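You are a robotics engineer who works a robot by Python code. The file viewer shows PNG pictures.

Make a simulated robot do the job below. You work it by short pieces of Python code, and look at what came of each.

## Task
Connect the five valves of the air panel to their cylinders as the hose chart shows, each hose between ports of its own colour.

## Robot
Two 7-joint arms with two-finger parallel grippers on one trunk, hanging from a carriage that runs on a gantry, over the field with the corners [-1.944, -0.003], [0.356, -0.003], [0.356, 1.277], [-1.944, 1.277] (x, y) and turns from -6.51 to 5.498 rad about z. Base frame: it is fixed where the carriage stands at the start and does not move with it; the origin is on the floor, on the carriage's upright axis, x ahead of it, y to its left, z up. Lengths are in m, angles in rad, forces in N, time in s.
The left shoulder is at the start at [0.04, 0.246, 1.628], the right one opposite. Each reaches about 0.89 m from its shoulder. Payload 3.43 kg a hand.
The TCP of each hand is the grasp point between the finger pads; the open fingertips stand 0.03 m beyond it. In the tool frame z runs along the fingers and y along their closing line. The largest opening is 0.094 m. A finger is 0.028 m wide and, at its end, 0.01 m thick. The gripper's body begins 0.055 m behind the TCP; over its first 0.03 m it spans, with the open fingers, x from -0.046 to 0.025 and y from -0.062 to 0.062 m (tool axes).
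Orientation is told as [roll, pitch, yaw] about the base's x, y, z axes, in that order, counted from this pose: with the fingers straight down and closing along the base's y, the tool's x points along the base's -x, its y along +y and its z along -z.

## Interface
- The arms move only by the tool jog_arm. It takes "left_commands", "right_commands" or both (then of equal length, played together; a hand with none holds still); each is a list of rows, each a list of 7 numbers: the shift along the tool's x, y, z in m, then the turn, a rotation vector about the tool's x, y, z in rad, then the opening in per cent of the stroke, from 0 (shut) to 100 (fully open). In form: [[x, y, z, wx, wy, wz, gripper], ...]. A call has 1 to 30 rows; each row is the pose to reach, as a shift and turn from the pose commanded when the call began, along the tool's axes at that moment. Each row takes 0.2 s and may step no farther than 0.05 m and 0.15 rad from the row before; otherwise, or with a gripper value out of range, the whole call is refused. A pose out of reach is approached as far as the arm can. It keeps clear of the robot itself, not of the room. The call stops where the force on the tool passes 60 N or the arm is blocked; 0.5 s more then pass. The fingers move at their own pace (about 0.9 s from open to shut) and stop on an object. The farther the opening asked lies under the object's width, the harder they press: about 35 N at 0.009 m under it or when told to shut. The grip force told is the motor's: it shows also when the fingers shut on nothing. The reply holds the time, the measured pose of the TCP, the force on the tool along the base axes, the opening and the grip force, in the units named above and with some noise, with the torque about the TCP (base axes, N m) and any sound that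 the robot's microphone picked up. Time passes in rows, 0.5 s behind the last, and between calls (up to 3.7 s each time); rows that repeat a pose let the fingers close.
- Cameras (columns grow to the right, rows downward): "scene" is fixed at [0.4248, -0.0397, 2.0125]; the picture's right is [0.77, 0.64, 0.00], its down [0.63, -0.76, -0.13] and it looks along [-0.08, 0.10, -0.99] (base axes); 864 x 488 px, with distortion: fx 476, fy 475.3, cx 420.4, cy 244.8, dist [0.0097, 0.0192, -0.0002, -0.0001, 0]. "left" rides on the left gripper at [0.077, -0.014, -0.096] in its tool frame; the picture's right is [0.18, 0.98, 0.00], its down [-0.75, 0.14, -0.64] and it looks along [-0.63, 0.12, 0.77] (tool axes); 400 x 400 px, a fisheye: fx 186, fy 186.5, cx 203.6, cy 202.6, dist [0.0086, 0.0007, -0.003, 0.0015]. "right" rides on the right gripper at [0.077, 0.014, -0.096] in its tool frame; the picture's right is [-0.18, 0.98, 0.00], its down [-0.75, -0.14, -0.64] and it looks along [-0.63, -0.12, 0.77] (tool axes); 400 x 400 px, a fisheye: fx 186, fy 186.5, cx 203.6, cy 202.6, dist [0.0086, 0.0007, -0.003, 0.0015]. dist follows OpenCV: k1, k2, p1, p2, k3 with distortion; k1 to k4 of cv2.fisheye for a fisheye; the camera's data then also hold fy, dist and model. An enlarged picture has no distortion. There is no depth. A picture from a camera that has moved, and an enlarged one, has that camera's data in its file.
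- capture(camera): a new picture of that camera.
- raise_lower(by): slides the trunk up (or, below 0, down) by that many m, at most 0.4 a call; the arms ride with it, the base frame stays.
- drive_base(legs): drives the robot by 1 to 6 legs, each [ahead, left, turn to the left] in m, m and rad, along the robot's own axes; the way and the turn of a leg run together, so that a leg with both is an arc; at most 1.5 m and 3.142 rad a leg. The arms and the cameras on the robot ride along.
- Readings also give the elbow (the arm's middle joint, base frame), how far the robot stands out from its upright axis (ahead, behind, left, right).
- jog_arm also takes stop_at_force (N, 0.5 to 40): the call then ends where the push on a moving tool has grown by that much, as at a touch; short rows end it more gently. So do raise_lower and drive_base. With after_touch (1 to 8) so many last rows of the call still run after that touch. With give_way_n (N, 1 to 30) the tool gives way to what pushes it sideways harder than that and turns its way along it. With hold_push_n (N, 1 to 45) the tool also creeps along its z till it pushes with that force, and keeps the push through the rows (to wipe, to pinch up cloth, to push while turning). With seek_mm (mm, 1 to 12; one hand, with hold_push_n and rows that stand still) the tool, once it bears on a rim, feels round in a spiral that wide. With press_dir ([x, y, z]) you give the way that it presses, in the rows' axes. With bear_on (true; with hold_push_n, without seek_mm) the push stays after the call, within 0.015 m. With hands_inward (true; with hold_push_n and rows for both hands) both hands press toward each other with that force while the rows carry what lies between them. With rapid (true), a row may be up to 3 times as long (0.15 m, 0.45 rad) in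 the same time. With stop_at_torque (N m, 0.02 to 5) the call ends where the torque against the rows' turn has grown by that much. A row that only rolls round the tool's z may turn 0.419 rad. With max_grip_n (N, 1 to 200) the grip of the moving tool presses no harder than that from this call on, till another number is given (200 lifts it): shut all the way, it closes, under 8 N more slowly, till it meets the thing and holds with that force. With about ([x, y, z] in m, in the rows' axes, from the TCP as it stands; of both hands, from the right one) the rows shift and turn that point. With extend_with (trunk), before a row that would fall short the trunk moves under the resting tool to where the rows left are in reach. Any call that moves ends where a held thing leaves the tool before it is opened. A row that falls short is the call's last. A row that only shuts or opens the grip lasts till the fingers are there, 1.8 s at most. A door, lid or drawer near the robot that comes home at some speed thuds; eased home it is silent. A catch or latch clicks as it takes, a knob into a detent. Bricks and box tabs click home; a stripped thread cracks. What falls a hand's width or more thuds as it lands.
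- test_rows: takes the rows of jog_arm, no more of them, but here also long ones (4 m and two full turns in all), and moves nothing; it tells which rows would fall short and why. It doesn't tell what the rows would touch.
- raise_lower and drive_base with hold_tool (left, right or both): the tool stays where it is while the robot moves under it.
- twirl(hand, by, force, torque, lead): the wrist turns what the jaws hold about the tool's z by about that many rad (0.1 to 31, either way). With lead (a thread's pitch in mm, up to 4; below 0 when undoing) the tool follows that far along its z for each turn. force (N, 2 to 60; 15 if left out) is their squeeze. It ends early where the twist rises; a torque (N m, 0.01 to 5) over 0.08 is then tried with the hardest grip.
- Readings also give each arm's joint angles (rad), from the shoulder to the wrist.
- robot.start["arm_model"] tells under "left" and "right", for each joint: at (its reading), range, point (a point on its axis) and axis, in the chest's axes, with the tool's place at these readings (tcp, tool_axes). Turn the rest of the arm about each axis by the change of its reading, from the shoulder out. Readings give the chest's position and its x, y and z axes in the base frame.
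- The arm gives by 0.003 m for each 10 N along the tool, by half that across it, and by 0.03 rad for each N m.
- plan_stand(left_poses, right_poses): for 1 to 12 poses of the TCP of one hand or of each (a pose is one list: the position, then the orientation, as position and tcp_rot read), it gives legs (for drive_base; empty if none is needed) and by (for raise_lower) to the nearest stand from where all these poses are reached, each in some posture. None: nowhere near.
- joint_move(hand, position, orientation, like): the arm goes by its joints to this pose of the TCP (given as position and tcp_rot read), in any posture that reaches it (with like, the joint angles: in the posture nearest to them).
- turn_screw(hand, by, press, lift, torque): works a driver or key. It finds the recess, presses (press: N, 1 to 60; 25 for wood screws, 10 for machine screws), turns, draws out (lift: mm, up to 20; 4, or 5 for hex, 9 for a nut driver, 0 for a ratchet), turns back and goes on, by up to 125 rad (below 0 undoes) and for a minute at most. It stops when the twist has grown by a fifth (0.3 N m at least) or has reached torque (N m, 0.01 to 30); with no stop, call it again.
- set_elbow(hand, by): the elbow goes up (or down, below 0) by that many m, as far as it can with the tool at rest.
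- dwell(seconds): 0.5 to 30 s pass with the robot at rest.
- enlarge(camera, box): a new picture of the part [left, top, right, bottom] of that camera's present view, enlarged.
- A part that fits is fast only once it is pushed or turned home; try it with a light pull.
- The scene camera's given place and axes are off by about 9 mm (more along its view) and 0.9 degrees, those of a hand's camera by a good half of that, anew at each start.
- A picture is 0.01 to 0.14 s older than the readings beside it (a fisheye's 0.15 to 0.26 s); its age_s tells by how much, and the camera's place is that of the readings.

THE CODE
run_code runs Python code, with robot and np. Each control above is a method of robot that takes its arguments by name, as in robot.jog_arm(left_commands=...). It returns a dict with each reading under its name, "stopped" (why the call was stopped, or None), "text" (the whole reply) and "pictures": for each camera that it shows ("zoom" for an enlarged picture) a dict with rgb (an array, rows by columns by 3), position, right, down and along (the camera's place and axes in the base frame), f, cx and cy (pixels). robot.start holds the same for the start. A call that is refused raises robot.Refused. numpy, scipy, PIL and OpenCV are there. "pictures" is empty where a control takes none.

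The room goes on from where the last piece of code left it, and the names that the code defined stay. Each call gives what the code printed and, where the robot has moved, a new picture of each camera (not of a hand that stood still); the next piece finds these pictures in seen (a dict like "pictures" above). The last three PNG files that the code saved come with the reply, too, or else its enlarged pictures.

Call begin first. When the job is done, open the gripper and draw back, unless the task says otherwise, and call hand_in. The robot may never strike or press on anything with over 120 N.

Request:
begin()

```text
The code runs in /workdir/runs/start0.
time_s: 0.0
left_position: [0.5297, 0.2821, 1.1497]
left_tcp_rot: [0.0, -0.001, 0.001]
left_contact_force: [0.3, 0.6, 0.0]
left_torque: [-0.01, 0.05, -0.01]
left_grip_width: 0.0941
left_grasp_force: 0.0
left_joint angles: [0.293, 0.03, 0.038, 1.436, 0.11, -1.731, -0.154]
left_elbow: [0.1692, 0.2584, 1.3134]
right_position: [0.593, -0.1893, 1.1701]
right_tcp_rot: [0.0, 0.0, -0.001]
right_contact_force: [0.7, -0.3, 0.6]
right_torque: [0.0, 0.01, 0.02]
right_grip_width: 0.094
right_grasp_force: 0.0
right_joint angles: [0.511, -0.051, -0.093, 1.176, 0.017, -1.689, 0.087]
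right_elbow: [0.2327, -0.2253, 1.3446]
trunk travel left (down, up): [-0.781, 0.0]
robot x, y, heading: [0.0012, 0.0008, 0.001]
stands out: [0.639, 0.094, 0.344, 0.306]
chest position: [0.0, -0.0002, 1.6273]
chest axes: [[1.0, 0.0, 0.0], [0.0, 1.0, 0.0], [0.0, 0.0, 1.0]]
at 0 s; pictures: scene, right, left
```

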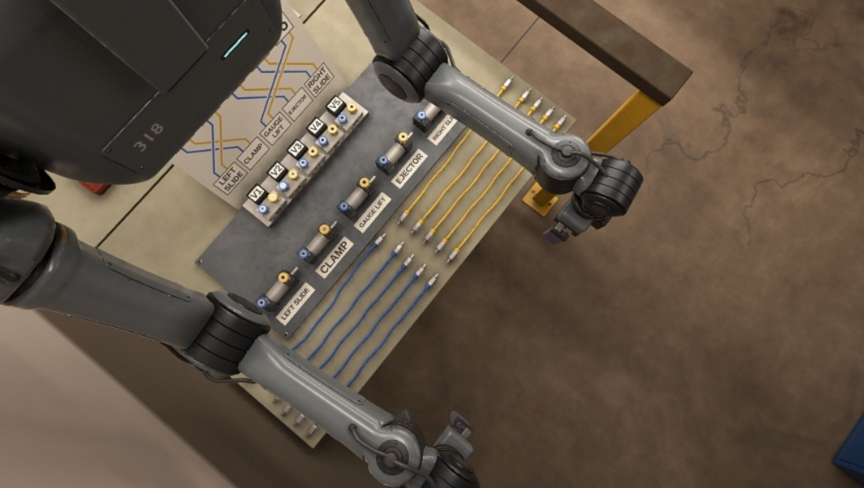

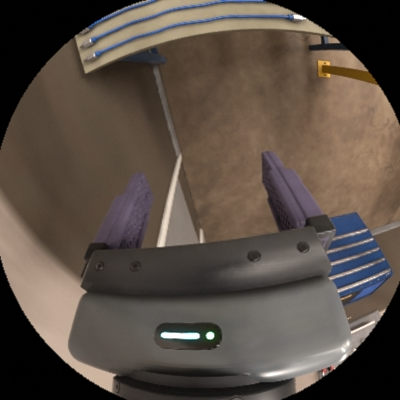

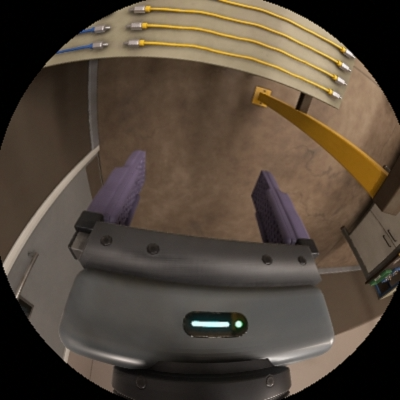

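```python
import json
print({k:(v if k not in('pictures',) else None) for k,v in robot.start.items() if k not in('text',)})
for k,v in robot.start['pictures'].items(): print(k,{a:b for a,b in v.items() if a!='rgb'})
r=robot.enlarge(camera='scene',box=[160,0,380,220])
r2=robot.enlarge(camera='scene',box=[220,80,480,340])
r3=robot.enlarge(camera='scene',box=[340,50,600,310])
print(r['text']); print({a:b for a,b in r['pictures']['zoom'].items() if a!='rgb'}, r['pictures']['zoom']['rgb'].shape)
```

```text
{'stopped': None, 'time_s': 0.0, 'left_position': [0.5297, 0.2821, 1.1497], 'left_tcp_rot': [0.0, -0.001, 0.001], 'left_contact_force': [0.3, 0.6, 0.0], 'left_torque': [-0.01, 0.05, -0.01], 'left_grip_width': 0.0941, 'left_grasp_force': 0.0, 'left_joint angles': [0.293, 0.03, 0.038, 1.436, 0.11, -1.731, -0.154], 'left_elbow': [0.1692, 0.2584, 1.3134], 'right_position': [0.593, -0.1893, 1.1701], 'right_tcp_rot': [0.0, 0.0, -0.001], 'right_contact_force': [0.7, -0.3, 0.6], 'right_torque': [0.0, 0.01, 0.02], 'right_grip_width': 0.094, 'right_grasp_force': 0.0, 'right_joint angles': [0.511, -0.051, -0.093, 1.176, 0.017, -1.689, 0.087], 'right_elbow': [0.2327, -0.2253, 1.3446], 'trunk travel left (down, up)': [-0.781, 0.0], 'robot x, y, heading': [0.0012, 0.0008, 0.001], 'stands out': [0.639, 0.094, 0.344, 0.306], 'chest position': [0.0, -0.0002, 1.6273], 'chest axes': [[1.0, 0.0, 0.0], [0.0, 1.0, 0.0], [0.0, 0.0, 1.0]], 'pictures': None, 'arm_model': {'left': {'at': [0.29356, 0.02985, 0.03805, 1.43606, 0.10978, -1.73137, -0.15324], 'range': [[-1.15192, 2.96706], [-0.40143, 2.56563], [-2.56563, 2.56563], [0.03491, 2.51327], [-1.46608, 1.46608], [-2.00713, 2.00713], [-3.00197, 3.00197]], 'point': [[0.04, 0.1732, 0.0], [0.04, 0.2462, 0.0], [0.0694, 0.2492, -0.0972], [0.1679, 0.2575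, -0.3151], [0.452, 0.27, -0.3009], [0.5283, 0.2818, -0.2884], [0.5283, 0.2818, -0.3434]], 'axis': [[0.0, -1.0, 0.0], [0.9572, 0.0, 0.2893], [-0.2892, -0.0298, 0.9568], [0.045, -0.9988, -0.0175], [-0.1582, -0.0245, 0.9871], [0.1527, -0.9883, 0.0], [-0.0001, 0.0, 1.0]], 'slides': [False, False, False, False, False, False, False], 'tcp': [0.5283, 0.2818, -0.4784], 'tool_axes': [[-1.0, -0.0001, -0.0001], [-0.0001, 1.0, 0.0], [0.0001, 0.0, -1.0]]}, 'right': {'at': [0.51121, -0.05009, -0.0932, 1.17635, 0.01798, -1.68983, 0.08779], 'range': [[-1.15192, 2.96706], [-0.40143, 2.56563], [-2.56563, 2.56563], [0.03491, 2.51327], [-1.46608, 1.46608], [-2.00713, 2.00713], [-3.00197, 3.00197]], 'point': [[0.04, -0.1732, 0.0], [0.04, -0.2462, 0.0], [0.0897, -0.2411, -0.0885], [0.2326, -0.2263, -0.2797], [0.5158, -0.1963, -0.2772], [0.5931, -0.1895, -0.2679], [0.5931, -0.1895, -0.3229]], 'axis': [[0.0, -1.0, 0.0], [-0.8722, 0.0, -0.4892], [0.4886, 0.05, -0.8711], [0.1055, -0.9944, 0.0021], [0.1183, 0.0104, -0.9929], [0.0878, -0.9961, 0.0], [0.0001, 0.0, -1.0]], 'slides': [False, False, False, False, False, False, False], 'tcp': [0.5931, -0.1895, -0.4579], 'tool_axes': [[-1.0, 0.0, -0.0001], [0.0, 1.0, 0.0], [0.0001, 0.0, -1.0]]}}}
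scene {'position': array([ 0.4248, -0.0397,  2.0125]), 'right': array([0.7701, 0.638 , 0.    ]), 'down': array([ 0.6325, -0.7634, -0.1309]), 'along': array([-0.0835,  0.1008, -0.9914]), 'f': 476.0, 'cx': 420.4, 'cy': 244.8, 'fy': 475.3, 'dist': array([ 0.0097,  0.0192, -0.0002, -0.0001,  0.    ]), 'model': 'radial', 'age_s': 0.038}
right {'position': array([ 0.5177, -0.1751,  1.2661]), 'right': array([ 0.1841,  0.9829, -0.    ]), 'down': array([ 0.7534, -0.1411,  0.6423]), 'along': array([ 0.6314, -0.1183, -0.7665]), 'f': 186.0, 'cx': 203.6, 'cy': 202.6, 'fy': 186.5, 'dist': array([ 0.0086,  0.0007, -0.003 ,  0.0015]), 'model': 'fisheye', 'age_s': 0.226}
left {'position': array([0.4525, 0.2681, 1.2446]), 'right': array([-1.826e-01,  9.832e-01,  2.000e-04]), 'down': array([0.7543, 0.1399, 0.6415]), 'along': array([ 0.6307,  0.1173, -0.7671]), 'f': 186.0, 'cx': 203.6, 'cy': 202.6, 'fy': 186.5, 'dist': array([ 0.0086,  0.0007, -0.003 ,  0.0015]), 'model': 'fisheye', 'age_s': 0.201}
2.22 times; it has an f, cx and cy of its own
{'position': array([ 0.4248, -0.0397,  2.0125]), 'right': array([0.7701, 0.638 , 0.    ]), 'down': array([ 0.6325, -0.7634, -0.1309]), 'along': array([-0.0835,  0.1008, -0.9914]), 'f': 1055.4, 'cx': 763.7, 'cy': 541.0, 'age_s': 0.038} (486, 864, 3)
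at 0 s; pictures: 002_zoom.png, 003_zoom.png, 004_zoom.png
```

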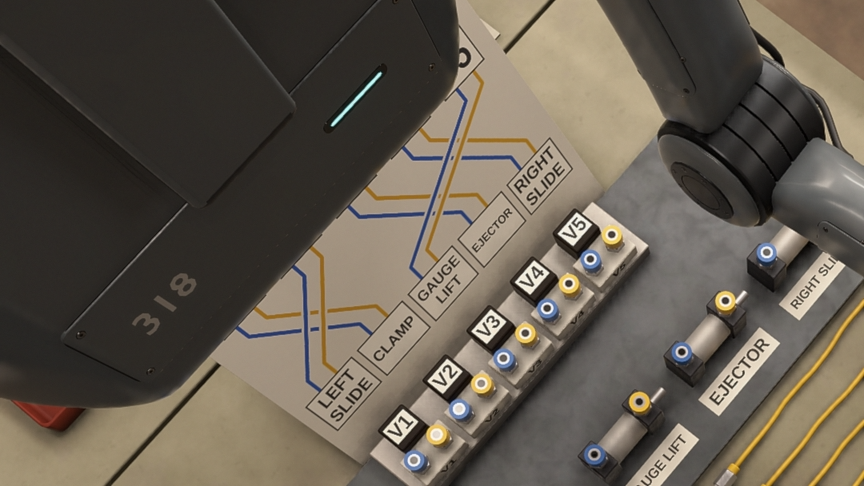

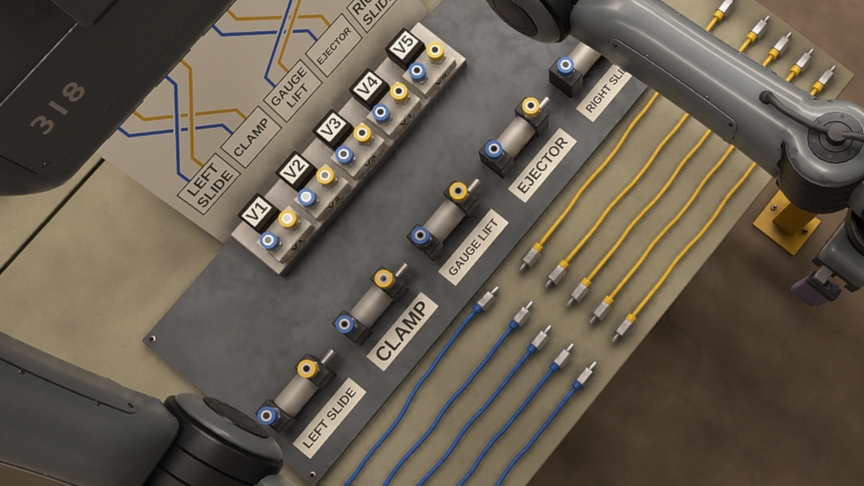

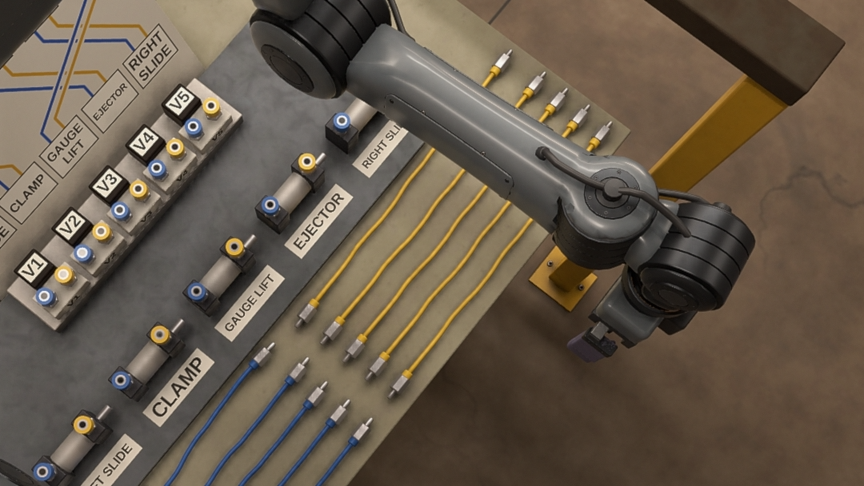

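```python
import cv2
from PIL import Image, ImageDraw
from scipy.spatial.transform import Rotation as Rot
np.set_printoptions(precision=4,suppress=True,linewidth=160)
def camR(p): return np.array([p['right'],p['down'],p['along']],float).T
def KK(p): return np.array([[p['f'],0,p['cx']],[0,p.get('fy',p['f']),p['cy']],[0,0,1.]])
def rayc(p,uv):
    uv=np.array(uv,float); m=p.get('model')
    x=(uv[0]-p['cx'])/p['f']; y=(uv[1]-p['cy'])/p.get('fy',p['f'])
    if m=='fisheye':
        td=np.hypot(x,y); k=p['dist']; t=td
        for i in range(20): t=td/(1+k[0]*t**2+k[1]*t**4+k[2]*t**6+k[3]*t**8)
        d=np.array([x/max(td,1e-9)*np.sin(t),y/max(td,1e-9)*np.sin(t),np.cos(t)])
    elif m=='radial':
        q=cv2.undistortPoints(uv.reshape(1,1,2),KK(p),np.array(p['dist'],float)).ravel(); d=np.array([q[0],q[1],1])
    else: d=np.array([x,y,1])
    return d/np.linalg.norm(d)
def ray(p,uv):
    d=camR(p)@rayc(p,uv); return np.array(p['position'],float),d/np.linalg.norm(d)
def projc(p,c):
    c=np.atleast_2d(c); m=p.get('model')
    if m=='fisheye':
        r=np.hypot(c[:,0],c[:,1]); t=np.arctan2(r,c[:,2]); k=p['dist']
        td=t*(1+k[0]*t**2+k[1]*t**4+k[2]*t**6+k[3]*t**8); x=c[:,0]/np.maximum(r,1e-12)*td; y=c[:,1]/np.maximum(r,1e-12)*td
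    else:
        x=c[:,0]/c[:,2]; y=c[:,1]/c[:,2]
        if m=='radial':
            k=p['dist']; r2=x*x+y*y; s=1+k[0]*r2+k[1]*r2**2+k[4]*r2**3
            x,y=x*s+2*k[2]*x*y+k[3]*(r2+2*x*x), y*s+k[2]*(r2+2*y*y)+2*k[3]*x*y
    return np.c_[p['cx']+p['f']*x,p['cy']+p.get('fy',p['f'])*y]
def proj(p,X):
    X=np.array(X,float); o=projc(p,(np.atleast_2d(X)-p['position'])@camR(p)); return o[0] if X.ndim==1 else o
def onz(p,uv,z):
    o,d=ray(p,uv); return o+d*(z-o[2])/d[2]
def tri(obs):
    A=np.zeros((3,3));b=np.zeros(3);rs=[ray(p,uv) for p,uv in obs]
    for o,d in rs:
        M=np.eye(3)-np.outer(d,d);A+=M;b+=M@o
    X=np.linalg.solve(A,b); return X,[round(float(np.linalg.norm(np.cross(X-o,d))),4) for o,d in rs]
P=robot.start['pictures']
print(tri([(P['scene'],(453,258)),(P['left'],(135,42))]))
print(tri([(P['scene'],(562,121)),(P['left'],(337,95))]))
print(tri([(P['scene'],(433,280)),(P['left'],(99,45)),(P['right'],(297,18))]))
print(tri([(P['scene'],(312,449)),(P['right'],(85,73))]))
for n,uv in dict(v1b=(263,208),v5y=(352,107),c1b=(262,302),c5b=(422,115)).items(): print(n,onz(P['scene'],uv,0.95))
```

```text
(array([0.403 , 0.1097, 0.8186]), [0.0062, 0.0062])
(array([0.406 , 0.5236, 0.9121]), [0.0037, 0.0037])
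(array([0.4043, 0.0384, 0.8533]), [0.0075, 0.0039, 0.0046])
(array([ 0.433 , -0.4526,  0.8312]), [0.0079, 0.0079])
v1b [ 0.0061 -0.0948  0.95  ]
v5y [0.0046 0.2169 0.95  ]
c1b [ 0.147  -0.2538  0.95  ]
c5b [0.143  0.3063 0.95  ]
at 0 s; pictures: none, as the robot has not moved
```

```python
R0=np.diag([-1.,1,-1])
def rpy2R(r): return Rot.from_euler('xyz',r).as_matrix()@R0
def R2rpy(R): return Rot.from_matrix(R@R0).as_euler('xyz')
S={'last':robot.start}
GR={'left':100,'right':100}
def upd(r):
    if 'left_position' in r or 'right_position' in r:
        d=dict(S['last']); d.update(r); S['last']=d
    return r
def pose(h):
    r=S['last']; return np.array(r[h+'_position']),rpy2R(r[h+'_tcp_rot'])
def mkrows(p0,Ra,p1,Rb,g,step=0.04,astep=0.12,n=None):
    dp=Ra.T@(np.array(p1)-p0); w=Rot.from_matrix(Ra.T@Rb).as_rotvec()
    if n is None: n=max(1,int(np.ceil(max(np.linalg.norm(dp)/step,np.linalg.norm(w)/astep))))
    return [list(map(float,np.r_[dp*k/n,w*k/n,g])) for k in range(1,n+1)]
def brief(r,h):
    print(h,'p',r[h+'_position'],'rot',r[h+'_tcp_rot'],'F',r[h+'_contact_force'],'T',r[h+'_torque'],'w',r[h+'_grip_width'],'gf',r[h+'_grasp_force'],'STOP:',r['stopped'])
r=upd(robot.jog_arm(left_commands=[[0,0,-0.04*k,0,0,0,100] for k in range(1,5)],right_commands=[[0,0,-0.035*k,0,0,0,100] for k in range(1,5)]))
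print(r['text'])
r=upd(robot.drive_base(legs=[[-0.5,0,0]]))
print(r['text'])
```

```text
time_s: 2.4
left_position: [0.5296, 0.282, 1.1795]
left_tcp_rot: [0.0, -0.001, 0.001]
left_contact_force: [0.0, -0.4, 0.3]
left_torque: [0.02, 0.02, -0.05]
left_grip_width: 0.0941
left_grasp_force: 0.1
left_joint angles: [0.347, -0.056, 0.267, 1.466, -0.579, -1.829, 0.33]
left_elbow: [0.1822, 0.2356, 1.3196]
left hand out of reach, approached as far as the arm can: row 1 (row 1: the arm would meet the robot's body; short by 0.01 m and 0.0 rad)
right_position: [0.5927, -0.1905, 1.2039]
right_tcp_rot: [0.0, 0.0, -0.001]
right_contact_force: [0.4, 0.0, -0.4]
right_torque: [0.02, 0.01, -0.02]
right_grip_width: 0.094
right_grasp_force: 0.0
right_joint angles: [0.562, -0.091, 0.108, 1.192, -0.661, -1.792, 0.606]
right_elbow: [0.2457, -0.2174, 1.3577]
left joints allow a turn about the tool's z of: [0.0, -4.014]
right joints allow a turn about the tool's z of: [4.014, -0.349]
trunk travel left (down, up): [-0.781, 0.0]
robot x, y, heading: [0.0012, 0.0008, 0.001]
stands out: [0.646, 0.094, 0.356, 0.308]
chest position: [-0.0001, -0.0002, 1.6274]
chest axes: [[1.0, 0.0, -0.0001], [0.0, 1.0, 0.0], [0.0001, 0.0, 1.0]]
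time_s: 5.5
left_position: [0.038, 0.2842, 1.179]
left_tcp_rot: [0.001, 0.001, 0.007]
left_contact_force: [-0.8, -0.7, -0.4]
left_torque: [-0.02, 0.03, -0.01]
left_grip_width: 0.0941
left_grasp_force: 0.1
left_joint angles: [0.346, -0.056, 0.267, 1.468, -0.579, -1.829, 0.33]
left_elbow: [-0.3057, 0.238, 1.3182]
right_position: [0.1038, -0.1871, 1.205]
right_tcp_rot: [0.001, 0.0, 0.006]
right_contact_force: [0.8, 0.2, 0.6]
right_torque: [-0.03, 0.0, 0.0]
right_grip_width: 0.094
right_grasp_force: 0.0
right_joint angles: [0.562, -0.091, 0.108, 1.192, -0.66, -1.792, 0.604]
right_elbow: [-0.2439, -0.2163, 1.3595]
trunk travel left (down, up): [-0.781, 0.0]
robot x, y, heading: [-0.4923, -0.0034, 0.005]
stands out: [0.646, 0.094, 0.356, 0.308]
chest position: [-0.4872, 0.0005, 1.627]
chest axes: [[1.0, 0.0049, -0.0001], [-0.0049, 1.0, 0.0], [0.0001, 0.0, 1.0]]
at 5 s; pictures: scene, right, left
```

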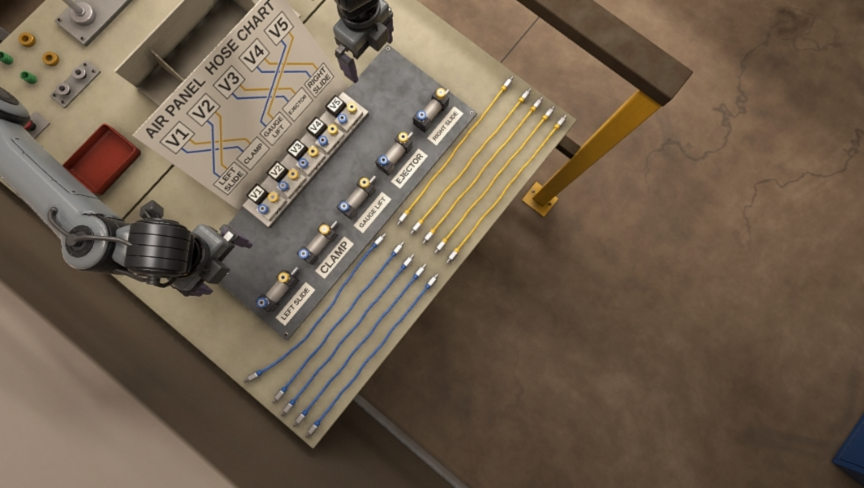

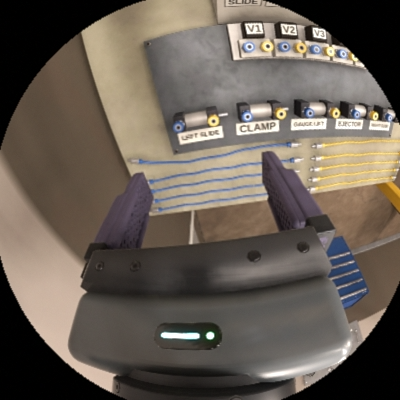

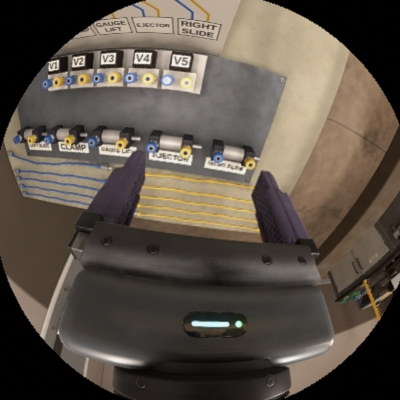

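```python
P1=dict(seen)
Z={}
Z['chart']=robot.enlarge(camera='scene',box=[130,0,360,215])['pictures']['zoom']
Z['valves']=robot.enlarge(camera='scene',box=[235,85,385,235])['pictures']['zoom']
Z['plugs']=robot.enlarge(camera='scene',box=[350,210,494,291])['pictures']['zoom']
```

```text
at 5 s; pictures: 008_zoom.png, 009_zoom.png, 010_zoom.png
```

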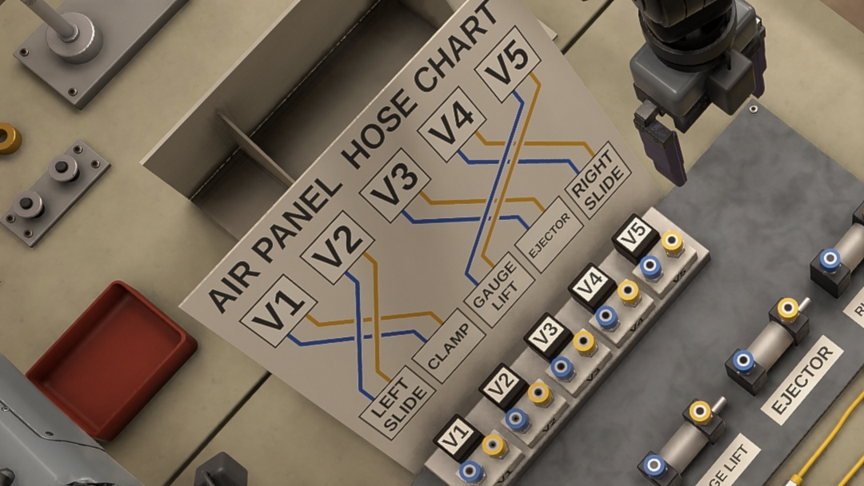

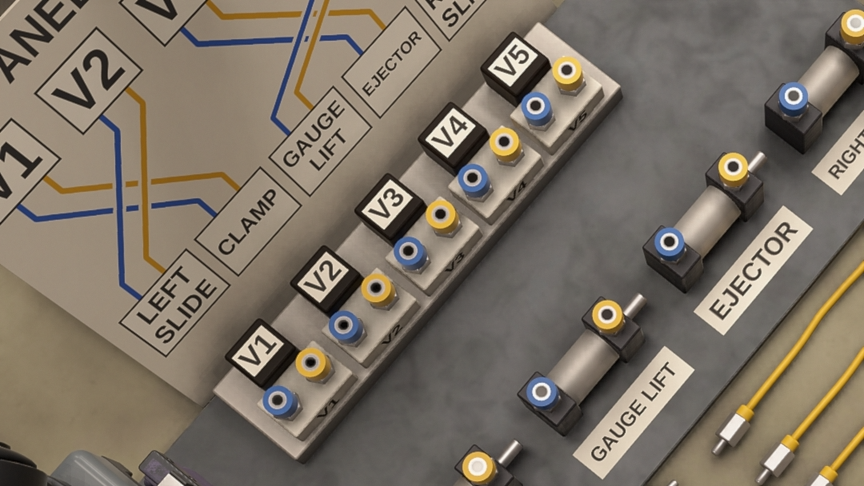

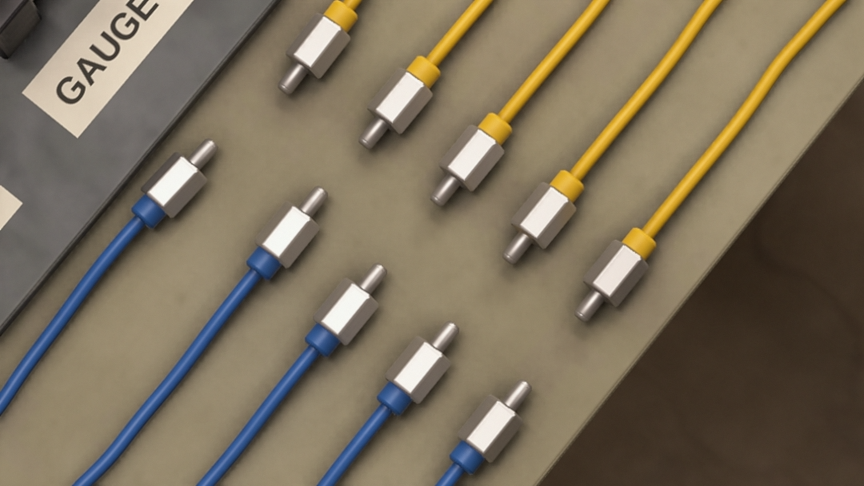

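```python
Z['rg']=robot.enlarge(camera='scene',box=[100,185,280,315])['pictures']['zoom']
Z['l1']=robot.enlarge(camera='left',box=[120,30,280,190])['pictures']['zoom']
Z['r1']=robot.enlarge(camera='right',box=[160,10,320,170])['pictures']['zoom']
for k in ['l1','r1']: print({a:b for a,b in Z[k].items() if a!='rgb'},Z[k]['rgb'].shape)
```

```text
{'position': array([-0.0375,  0.2691,  1.2747]), 'right': array([-0.1889,  0.982 , -0.0006]), 'down': array([0.7538, 0.1455, 0.6408]), 'along': array([ 0.6294,  0.1206, -0.7677]), 'f': 286.0, 'cx': 210.4, 'cy': 419.2, 'age_s': 0.192} (400, 400, 3)
{'position': array([ 0.0281, -0.1727,  1.3004]), 'right': array([ 0.1794,  0.9838, -0.0002]), 'down': array([ 0.7542, -0.1374,  0.642 ]), 'along': array([ 0.6315, -0.1154, -0.7667]), 'f': 158.1, 'cx': 60.8, 'cy': 338.8, 'age_s': 0.25} (400, 400, 3)
at 5 s; pictures: 011_zoom.png, 012_zoom.png, 013_zoom.png
```

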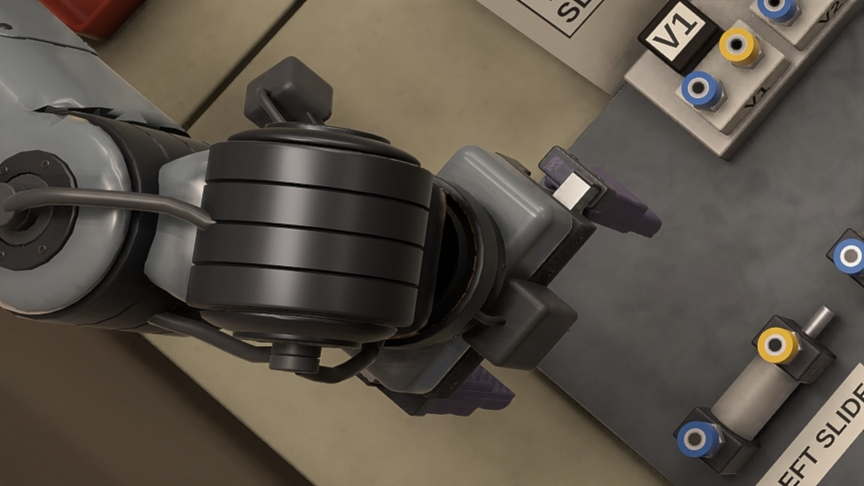

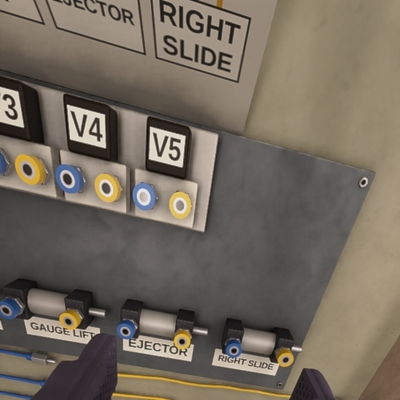

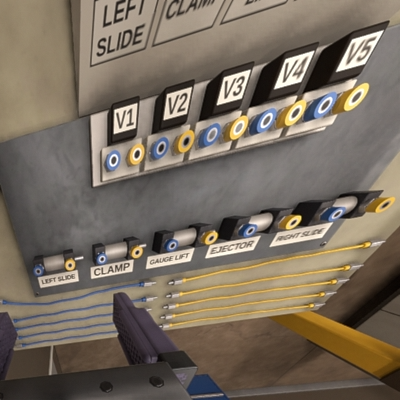

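```python
zv=Z['valves'];zc=Z['chart'];l1=Z['l1'];r1=Z['r1']
T=lambda n,*o: print(n,*tri(list(o)))
T('V1b',(zv,(279,401)),(r1,(113,159)))
T('V1y',(zv,(313,362)),(r1,(136,153)))
T('V3y',(zv,(441,214)),(r1,(238,127)),(l1,(30,169)))
T('V4b',(zv,(472,178)),(r1,(266,119)),(l1,(68,179)))
T('V5b',(zv,(536,107)),(r1,(323,105)),(l1,(144,196)))
T('V5y',(zv,(567,71)),(r1,(355,97)),(l1,(180,205)))
T('GLb',(zv,(541,391)),(r1,(171,244)),(l1,(9,309)))
T('GLy',(zv,(607,314)),(r1,(210,237)),(l1,(69,319)))
T('EJb',(zv,(668,242)),(r1,(250,230)),(l1,(125,330)))
T('EJy',(zv,(733,166)),(r1,(294,222)),(l1,(182,340)))
T('RSb',(zv,(793,95)),(r1,(337,213)),(l1,(233,349)))
T('screw',(zc,(753,108)),(l1,(363,182)))
T('V5 label',(zv,(514,59)),(l1,(168,143)),(r1,(362,55)))
T('V1 label',(zv,(256,351)),(r1,(124,117)))
T('chart RS corner',(zc,(591,218)),(l1,(153,56)))
T('chart RS corner2',(zc,(632,171)),(l1,(239,81)))
T('chart RS corner top',(zc,(608,141)),(l1,(250,17)))
T('chart LS corner',(zc,(392,441)),(r1,(91,67)))
T('chart LS corner2',(zc,(434,393)),(r1,(146,47)))
print(ray(zc,(179,305)))
```

```text
V1b [-0.0056 -0.0907  0.9371] [0.0093, 0.0093]
V1y [-0.0059 -0.0555  0.9365] [0.0083, 0.0083]
V3y [-0.012   0.0939  0.9164] [0.0121, 0.0081, 0.0058]
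V4b [-0.0119  0.1288  0.9186] [0.012, 0.0077, 0.0062]
V5b [-0.0118  0.2002  0.9188] [0.0121, 0.0067, 0.007]
V5y [-0.0114  0.2356  0.9215] [0.0121, 0.006, 0.0075]
GLb [0.1319 0.0393 0.9116] [0.0106, 0.0075, 0.0045]
GLy [0.1312 0.113  0.9145] [0.0104, 0.0073, 0.0049]
EJb [0.131  0.183  0.9186] [0.0112, 0.007, 0.006]
EJy [0.1305 0.2568 0.9209] [0.011, 0.0064, 0.0066]
RSb [0.1294 0.3257 0.922 ] [0.01, 0.0052, 0.0063]
screw [-0.0685  0.4298  0.8528] [0.0087, 0.0087]
V5 label [-0.0501  0.2192  0.9164] [0.0127, 0.009, 0.0071]
V1 label [-0.0416 -0.076   0.9397] [0.0082, 0.0082]
chart RS corner [-0.1139  0.2004  0.8669] [0.002, 0.002]
chart RS corner2 [-0.1183  0.2776  0.8558] [0.0056, 0.0056]
chart RS corner top [-0.1476  0.2779  0.886 ] [0.0048, 0.0048]
chart LS corner [-0.0813 -0.1196  0.9535] [0.0081, 0.0081]
chart LS corner2 [-0.0825 -0.0571  0.953 ] [0.0076, 0.0076]
(array([ 0.4248, -0.0397,  2.0125]), array([-0.5816, -0.0896, -0.8085]))
at 5 s; pictures: none, as the robot has not moved
```

```python
AM=robot.start['arm_model']
def rodr(a,t):
    K=np.array([[0,-a[2],a[1]],[a[2],0,-a[0]],[-a[1],a[0],0]]); return np.eye(3)+np.sin(t)*K+(1-np.cos(t))*K@K
ARM={}
for h in AM:
    m=AM[h]; ax=np.array(m['axis'],float); ax/=np.linalg.norm(ax,axis=1)[:,None]
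    ARM[h]=dict(ax=ax,pt=np.array(m['point']),at=np.array(m['at']),rg=np.array(m['range']),tcp=np.array(m['tcp']),R=Rot.from_matrix(np.array(m['tool_axes']).T).as_matrix())
def fk(h,q):
    a=ARM[h];R=np.eye(3);t=np.zeros(3);P=[];A=[]
    for i in range(7):
        P.append(R@a['pt'][i]+t);A.append(R@a['ax'][i])
        Ri=rodr(a['ax'][i],q[i]-a['at'][i]); t=t+R@(a['pt'][i]-Ri@a['pt'][i]); R=R@Ri
    return R@a['tcp']+t,R@a['R'],np.array(P),np.array(A)
def chest(r=None):
    r=r or S['last']; return np.array(r['chest position']),np.array(r['chest axes']).T
def ik(h,p,R,q0,it=60,center=0.1):
    a=ARM[h];q=np.array(q0,float);lo,hi=a['rg'].T;mid=(lo+hi)/2;half=(hi-lo)/2
    for i in range(it):
        pp,RR,P,A=fk(h,q); e=np.r_[p-pp,0.3*cv2.Rodrigues(R@RR.T)[0].ravel()]
        J=np.r_[np.cross(A,pp-P).T,0.3*A.T]
        Ji=J.T@np.linalg.inv(J@J.T+1e-4*np.eye(6)); u=(q-mid)/half
        dq=Ji@e+(np.eye(7)-Ji@J)@(-center*u**7*3)*(i<it-5)
        m=np.abs(dq).max()
        if m>0.3: dq*=0.3/m
        q=np.clip(q+dq,lo,hi)
        if m<2e-3 and np.linalg.norm(e)<5e-4: break
    pp,RR,P,A=fk(h,q); e=np.r_[p-pp,0.3*cv2.Rodrigues(R@RR.T)[0].ravel()]
    return q,np.linalg.norm(e),np.minimum(q-lo,hi-q).min()
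c,C=chest()
for h in AM:
    p,R,Pj,_=fk(h,S['last'][h+'_joint angles']); print(c+C@p,S['last'][h+'_position'],R2rpy(C@R),c+C@Pj[3])
def toolR(z,x):
    z=np.array(z,float);z/=np.linalg.norm(z);x=np.array(x,float);x-=z*(x@z);x/=np.linalg.norm(x);return np.c_[x,np.cross(z,x),z]
def leanR(az,tilt,camlow=True):
    # body leans toward azimuth az (deg), tilt from vertical (deg); camera on the lean side if camlow
    a=np.radians(az);t=np.radians(tilt);d=np.array([np.cos(a),np.sin(a),0])
    z=-d*np.sin(t)-np.array([0,0,np.cos(t)]); return toolR(z,d if camlow else -d)
p,R=pose('left')
t=robot.test_rows(left_commands=mkrows(p,R,p+[0.05,-0.1,-0.1],leanR(90,45),100,n=6))
print(t)
```

```text
[0.0407 0.284  1.1793] [0.038, 0.2842, 1.179] [-0.0001 -0.0014  0.0057] [-0.3051  0.2369  1.3185]
[ 0.1064 -0.187   1.2033] [0.1038, -0.1871, 1.205] [-0.0007  0.0005  0.0055] [-0.2399 -0.217   1.3578]
{'stopped': None, 'text': 'every row is in reach', 'every row is in reach': '', 'pictures': {}}
at 5 s; pictures: scene
```

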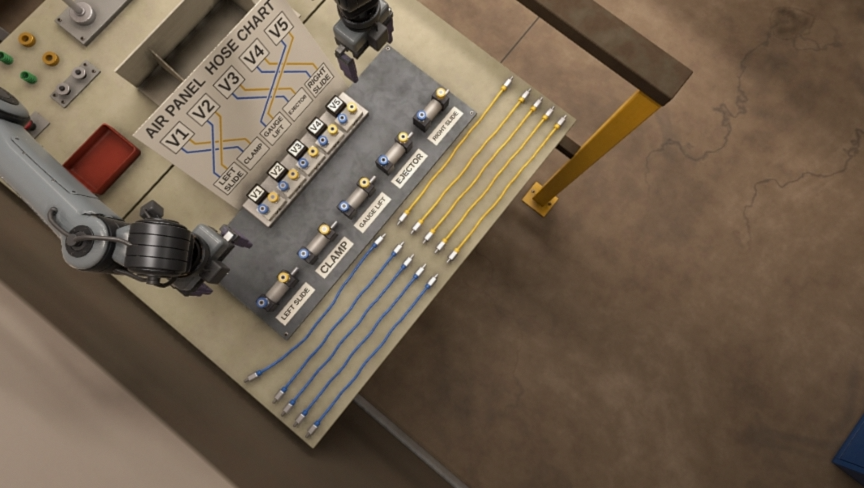

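```python
import time,datetime
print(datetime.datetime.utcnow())
print('post foot',onz(seen['scene'],(540,198),0), 'table corners',onz(seen['scene'],(577,120),0.85),onz(seen['scene'],(313,449),0.85))
class Stop(Exception): pass
def short(r): return 'out of reach' in r['text'] or 'short by' in r['text']
def notes(r):
    return [l for l in r['text'].split('\n') if not any(l.startswith(k) for k in ('time_s','left_','right_','trunk travel','robot x','stands out','chest ','left joints allow','right joints allow'))]
def goto(tg,g=None,step=0.04,astep=0.12,test=True,quiet=False,**kw):
    # tg: {hand:(p,R)}; straight-line move, split in calls of 30 rows
    g=g or {}
    for h in g: GR[h]=g[h]
    for rep in range(4):
        n=1
        for h,(p1,R1) in tg.items(): n=max(n,len(mkrows(*pose(h),p1,R1,0,step,astep)))
        cmd={h+'_commands':mkrows(*pose(h),p1,R1,GR[h],n=n)[:30] for h,(p1,R1) in tg.items()}
        if test:
            t=robot.test_rows(**cmd)
            if 'every row is in reach' not in t['text']: raise Stop('test: '+t['text'])
        r=upd(robot.jog_arm(**cmd,**kw))
        if notes(r): print(notes(r))
        if r['stopped'] or short(r):
            for h in tg: brief(r,h)
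            if 'stop_at_force' in kw and r['stopped']: return r
            raise Stop(str(r['stopped'])+str(notes(r)))
        if n<=30: break
    if not quiet:
        for h in tg: brief(r,h)
    return r
def drive_to(x,y,hd=None,**kw):
    c,C=chest(); h0=np.arctan2(C[1,0],C[0,0]); d=C.T@np.array([x-c[0],y-c[1],0]); legs=[]
    if np.hypot(d[0],d[1])>0.005: legs.append([float(d[0]),float(d[1]),0.])
    if hd is not None and abs(hd-h0)>0.01: legs.append([0.,0.,float(hd-h0)])
    if not legs: return
    r=upd(robot.drive_base(legs=legs,**kw)); print('drive',r['chest position'],r['robot x, y, heading'],r['stopped'],notes(r))
    if r['stopped']: raise Stop(r['stopped'])
    return r
goto({'left':(np.array([-0.03,0.27,1.17]),R0),'right':(np.array([-0.03,-0.19,1.17]),R0)})
drive_to(-0.28,0.05)
goto({'left':(np.array([0.1,0.25,1.06]),R0),'right':(np.array([0.1,-0.1,1.06]),R0)})
print(S['last']['text'])
```

```text
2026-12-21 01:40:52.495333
post foot [0.5228 0.6515 0.    ] table corners [0.4292 0.5799 0.85  ] [ 0.4406 -0.4499  0.85  ]
Traceback (most recent call last):
  File "code8", line 37, in <module>
    goto({'left':(np.array([-0.03,0.27,1.17]),R0),'right':(np.array([-0.03,-0.19,1.17]),R0)})
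    ~~~~^^^^^^^^^^^^^^^^^^^^^^^^^^^^^^^^^^^^^^^^^^^^^^^^^^^^^^^^^^^^^^^^^^^^^^^^^^^^^^^^^^^^^
  File "code8", line 18, in goto
    if 'every row is in reach' not in t['text']: raise Stop('test: '+t['text'])
                                                 ^^^^^^^^^^^^^^^^^^^^^^^^^^^^^^
Stop: test: left hand would fall short: row 2, 3, 4 (row 2: the arm would meet the robot's body; short by 0.007 m and 0.0 rad; another posture of the arm reaches the last pose; with extend_with the robot looks for a place from which the rows are in reach)
at 5 s; pictures: scene
```

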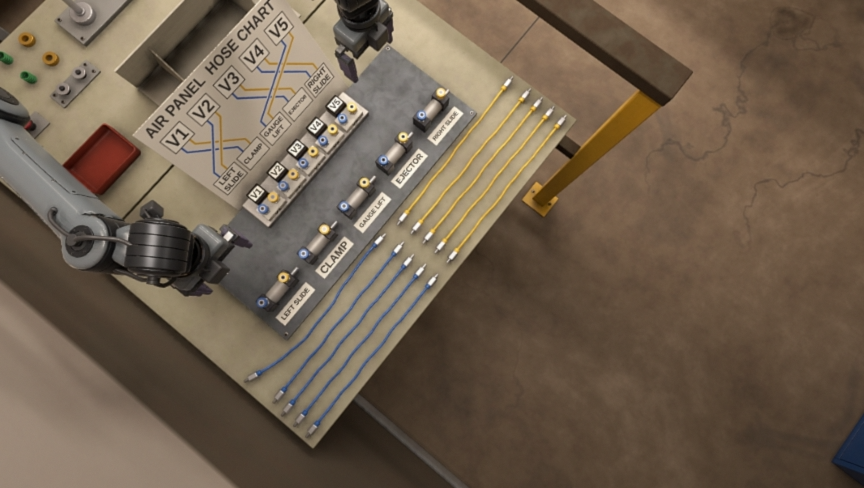

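```python
drive_to(-0.30,0.05)
goto({'left':(np.array([0.12,0.25,1.05]),R0),'right':(np.array([0.12,-0.1,1.05]),R0)})
print(S['last']['text'])
```

```text
drive [-0.3059, 0.0488, 1.629] [-0.3065, 0.0495, 0.005] None []
left p [0.1215, 0.2485, 1.0516] rot [0.003, 0.001, -0.001] F [-0.6, 0.2, 0.2] T [0.01, 0.03, 0.01] w 0.0941 gf 0.1 STOP: None
right p [0.1214, -0.1016, 1.0499] rot [-0.001, 0.001, -0.001] F [0.0, -1.1, 0.3] T [-0.02, 0.03, -0.03] w 0.094 gf 0.1 STOP: None
time_s: 9.3
left_position: [0.1215, 0.2485, 1.0516]
left_tcp_rot: [0.003, 0.001, -0.001]
left_contact_force: [-0.6, 0.2, 0.2]
left_torque: [0.01, 0.03, 0.01]
left_grip_width: 0.0941
left_grasp_force: 0.1
left_joint angles: [0.026, 0.028, -0.061, 1.496, -0.501, -1.513, 0.553]
left_elbow: [-0.2255, 0.3007, 1.2896]
right_position: [0.1214, -0.1016, 1.0499]
right_tcp_rot: [-0.001, 0.001, -0.001]
right_contact_force: [0.0, -1.1, 0.3]
right_torque: [-0.02, 0.03, -0.03]
right_grip_width: 0.094
right_grasp_force: 0.1
right_joint angles: [0.059, 0.033, -0.168, 1.461, -0.616, -1.499, 0.789]
right_elbow: [-0.2107, -0.2041, 1.2926]
left joints allow a turn about the tool's z of: [5.76, -3.665]
right joints allow a turn about the tool's z of: [3.665, -5.76]
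trunk travel left (down, up): [-0.781, 0.0]
robot x, y, heading: [-0.3019, 0.0496, 0.009]
stands out: [0.48, 0.094, 0.307, 0.309]
chest position: [-0.3034, 0.0483, 1.6282]
chest axes: [[1.0, 0.0068, 0.0], [-0.0068, 1.0, 0.0], [0.0, 0.0, 1.0]]
at 9 s; pictures: scene, right, left
```

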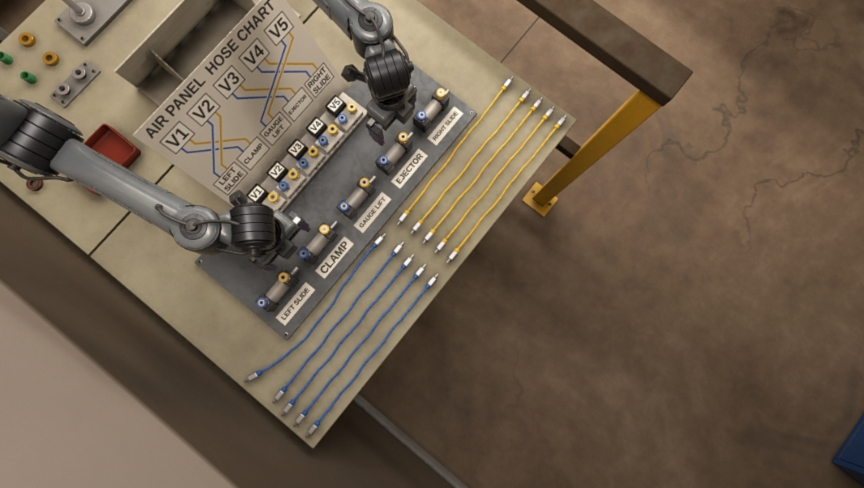

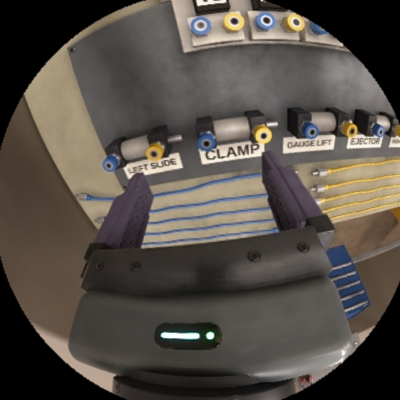

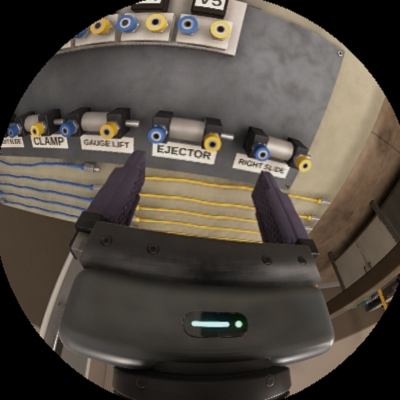

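```python
for i in range(4):
    r=upd(robot.dwell(seconds=0.5)); print(r['time_s'],r['left_position'],r['left_tcp_rot'],r['chest position'],r['left_contact_force'])
t0=time.time()
a=robot.enlarge(camera='left',box=[125,100,191,166]);print(a['text'],{k:v for k,v in a['pictures']['zoom'].items() if k!='rgb'})
b=robot.enlarge(camera='left',box=[160,0,250,66]);print(b['text'],{k:v for k,v in b['pictures']['zoom'].items() if k!='rgb'})
print(time.time()-t0)
c=robot.capture(camera='left');print(c['text'],{k:v for k,v in c['pictures']['left'].items() if k!='rgb'}); print(c.keys())
c=robot.enlarge(camera='left',box=[85,130,165,210])
```

```text
9.8 [0.1216, 0.2485, 1.0516] [0.003, 0.001, -0.001] [-0.3034, 0.0483, 1.6282] [-0.7, -0.2, -0.2]
10.3 [0.1215, 0.2485, 1.0516] [0.003, 0.001, -0.001] [-0.3034, 0.0483, 1.6282] [-0.4, -0.1, 0.1]
10.8 [0.1215, 0.2485, 1.0516] [0.003, 0.001, -0.001] [-0.3034, 0.0483, 1.6282] [0.9, 0.0, -0.5]
11.3 [0.1215, 0.2485, 1.0516] [0.003, 0.001, -0.001] [-0.3034, 0.0483, 1.6282] [0.5, 0.2, -0.5]
4.71 times; it has an f, cx and cy of its own {'position': array([0.0451, 0.2327, 1.1449]), 'right': array([-0.1828,  0.9832,  0.002 ]), 'down': array([0.7546, 0.139 , 0.6413]), 'along': array([ 0.6302,  0.1188, -0.7672]), 'f': 876.4, 'cx': 450.9, 'cy': 574.2, 'age_s': 0.194}
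2.07 times; it has an f, cx and cy of its own {'position': array([0.0451, 0.2327, 1.1449]), 'right': array([-0.1828,  0.9832,  0.002 ]), 'down': array([0.7546, 0.139 , 0.6413]), 'along': array([ 0.6302,  0.1188, -0.7672]), 'f': 384.1, 'cx': 194.2, 'cy': 742.9, 'age_s': 0.194}
1.1499075889587402
taken {'position': array([0.0451, 0.2327, 1.1449]), 'right': array([-0.1828,  0.9832,  0.002 ]), 'down': array([0.7546, 0.139 , 0.6413]), 'along': array([ 0.6302,  0.1188, -0.7672]), 'f': 186.0, 'cx': 203.6, 'cy': 202.6, 'fy': 186.5, 'dist': array([ 0.0086,  0.0007, -0.003 ,  0.0015]), 'model': 'fisheye', 'age_s': 0.194}
dict_keys(['stopped', 'text', 'taken', 'pictures'])
at 11 s; pictures: scene, 026_zoom.png, 027_zoom.png, 029_zoom.png
```

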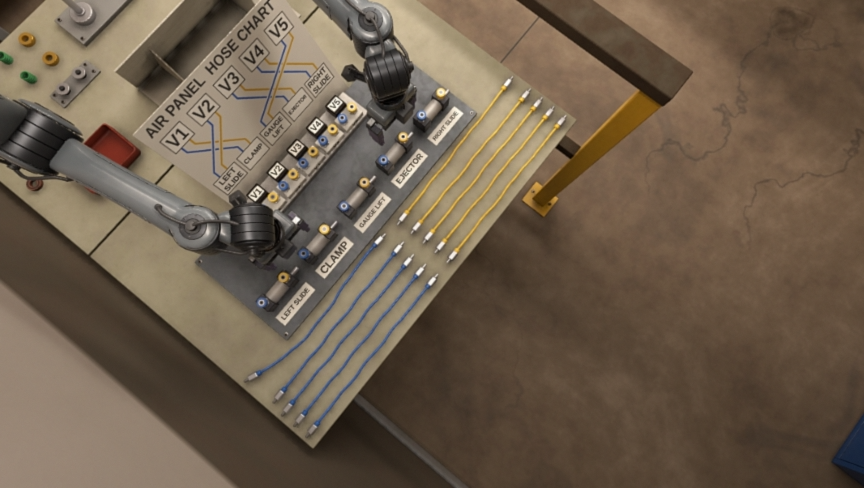

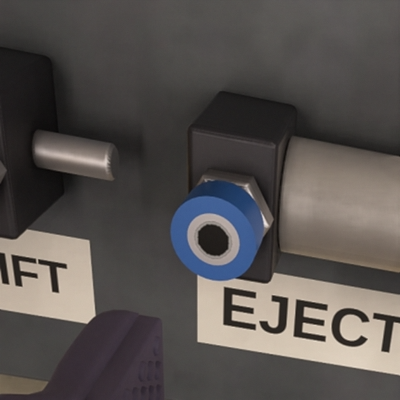

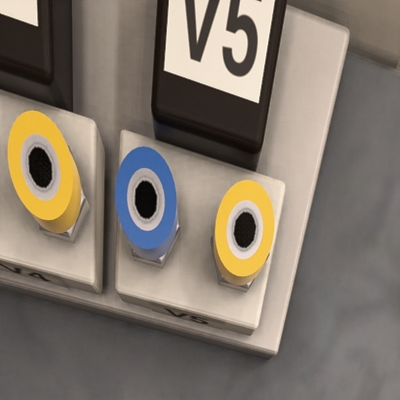

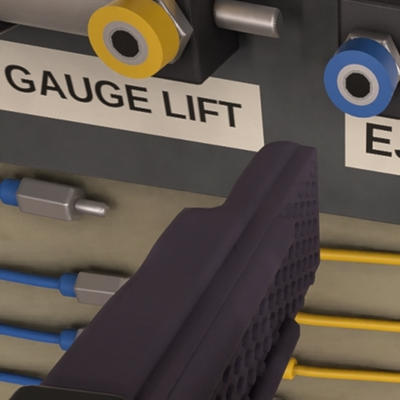

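```python
CAL={c:np.zeros(6) for c in('scene','left','right')}
def corr(p,cam,cal=None):
    cal=CAL[cam] if cal is None else cal
    R=camR(p); u,s,vt=np.linalg.svd(R); R=u@vt
    q=dict(p); q['position']=np.array(p['position'])+R@cal[:3]; R2=R@Rot.from_rotvec(cal[3:]).as_matrix()
    q['right'],q['down'],q['along']=R2.T; q['raw']=p; q['cam']=cam; return q
def cap(cam): return corr(robot.capture(camera=cam)['pictures'][cam],cam)
def zoombox(cam,box): return corr(robot.enlarge(camera=cam,box=[int(round(b)) for b in box])['pictures']['zoom'],cam)
def zoomat(full,X,half=None,rad=0.025):
    cam=full['cam'];u=proj(full,X); H,W=full['rgb'].shape[:2]
    if half is None: half=max(20,full['f']*rad/np.linalg.norm(X-full['position']))
    hw=half*W/H
    box=[max(0,u[0]-hw),max(0,u[1]-half),min(W,u[0]+hw),min(H,u[1]+half)]
    return zoombox(cam,box)
def rectify(p,X,rad,res,ex=(0,1,0),ey=(1,0,0)):
    n=int(round(2*rad/res))|1; g=(np.arange(n)-n//2)*res; U,V=np.meshgrid(g,g)
    pts=np.array(X)+U.reshape(-1,1)*np.array(ex)+V.reshape(-1,1)*np.array(ey)
    uv=proj(p,pts).astype(np.float32).reshape(n,n,2)
    return cv2.remap(np.ascontiguousarray(p['rgb']),uv[...,0],uv[...,1],cv2.INTER_LINEAR),n
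def colmask(im,col):
    f=im.astype(float); s=f.sum(2)+30
    return ((f[...,2]-f[...,0])/s>0.09) if col=='b' else ((f[...,0]-f[...,2])/s>0.2)&((f[...,1]-f[...,2])/s>0.13)
from scipy import ndimage as ndi
def findport(p,X,col,rad=0.028,res=0.0002):
    im,n=rectify(p,X,rad,res); m=colmask(cv2.GaussianBlur(im,(0,0),1),col)
    holes=ndi.binary_fill_holes(m)&~m; lab,k=ndi.label(holes); best=None
    for i in range(1,k+1):
        yy,xx=np.nonzero(lab==i); r=np.sqrt(len(xx)/np.pi)*res
        if not 0.004<r<0.0085: continue
        ev=np.linalg.eigvalsh(np.cov(xx,yy))
        if ev[0]/ev[1]<0.8: continue
        Y=np.array(X)+np.array([(yy.mean()-n//2)*res,(xx.mean()-n//2)*res,0])
        if best is None or np.linalg.norm(Y-X)<np.linalg.norm(best[0]-X): best=(Y,r)
    return best,im
PORT={}
for i in range(5):
    PORT[f'V{i+1}b']=np.array([-0.012,-0.089+0.072*i,0.92]); PORT[f'V{i+1}y']=np.array([-0.012,-0.053+0.072*i,0.92])
for i,n in enumerate(['LS','CL','GL','EJ','RS']):
    PORT[n+'b']=np.array([0.131,-0.248+0.1435*i,0.92]); PORT[n+'y']=np.array([0.131,-0.175+0.1435*i,0.92])
OBS=[]
def survey(cam,names=None,maxd=0.33,store=True,verbose=True):
    full=cap(cam); out={}; ims=[]
    for n in names or PORT:
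        X=PORT[n]; d=X-full['position']; dist=np.linalg.norm(d)
        if cam!='scene':
            u=proj(full,X)
            if dist>maxd or -d[2]/dist<0.45 or d@full['along']/dist<np.cos(np.radians(52)) or u[1]>235: continue
        z=zoomat(full,X,half=41 if cam=='scene' else None,rad=0.03)
        b,im=findport(z,X,n[-1]); ims.append(im)
        if b is not None:
            out[n]=b
            if store: OBS.append((cam,n,{k:v for k,v in z['raw'].items() if k!='rgb'},proj(z,b[0])))
    if verbose: print(cam,{n:(np.round((b[0]-PORT[n])[:2]*1000,1).tolist(),round(b[1]*1000,1)) for n,b in out.items()})
    return out,ims
def sheet(ims,name,w=200,cols=6):
    ims=[cv2.resize(np.ascontiguousarray(i),(w,int(w*i.shape[0]/i.shape[1])),interpolation=cv2.INTER_AREA) for i in ims]; hh=max(i.shape[0] for i in ims)
    cols=min(cols,len(ims)); S_=np.zeros((hh*((len(ims)+cols-1)//cols),w*cols,3),np.uint8)
    for k,i in enumerate(ims): S_[hh*(k//cols):hh*(k//cols)+i.shape[0],w*(k%cols):w*(k%cols+1)]=i
    Image.fromarray(S_).save(name)
t0=time.time()
o,i1=survey('left');o,i2=survey('right');o,i3=survey('scene')
sheet(i1+i2+i3,'s.png',150,8); print(time.time()-t0)
```

```text
left {'GLb': ([1.5, 5.5], np.float64(6.5)), 'GLy': ([1.3, 5.8], np.float64(6.5)), 'EJb': ([1.2, 5.7], np.float64(6.6)), 'EJy': ([0.9, 5.7], np.float64(6.5)), 'RSb': ([0.7, 5.2], np.float64(6.5)), 'RSy': ([0.6, 5.2], np.float64(6.5))}
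right {'LSb': ([2.4, 1.0], np.float64(6.7)), 'LSy': ([2.5, 2.9], np.float64(6.6)), 'CLb': ([2.5, 4.2], np.float64(6.6)), 'CLy': ([2.6, 6.1], np.float64(6.7)), 'GLb': ([2.5, 7.4], np.float64(6.6)), 'GLy': ([2.6, 9.4], np.float64(6.5))}
scene {'V1y': ([5.5, -9.1], np.float64(6.5)), 'V2b': ([5.3, -9.2], np.float64(6.5)), 'V2y': ([5.0, -9.4], np.float64(6.6)), 'V3b': ([4.8, -9.6], np.float64(6.6)), 'V3y': ([4.5, -9.7], np.float64(6.6)), 'V4b': ([4.2, -9.9], np.float64(6.6)), 'V4y': ([4.0, -10.1], np.float64(6.7)), 'V5b': ([3.7, -10.4], np.float64(6.7)), 'V5y': ([3.4, -10.6], np.float64(6.8)), 'LSb': ([7.7, -13.4], np.float64(6.8)), 'LSy': ([7.0, -12.4], np.float64(6.7)), 'CLb': ([6.4, -12.1], np.float64(6.6)), 'CLy': ([5.8, -11.1], np.float64(6.9)), 'GLb': ([5.2, -10.9], np.float64(6.9)), 'GLy': ([4.6, -10.3], np.float64(6.9)), 'EJb': ([4.0, -10.1], np.float64(6.8)), 'EJy': ([3.4, -9.6], np.float64(6.8)), 'RSb': ([2.7, -9.7], np.float64(6.8)), 'RSy': ([2.2, -9.4], np.float64(7.1))}
27.475329637527466
at 11 s; pictures: s.png
```

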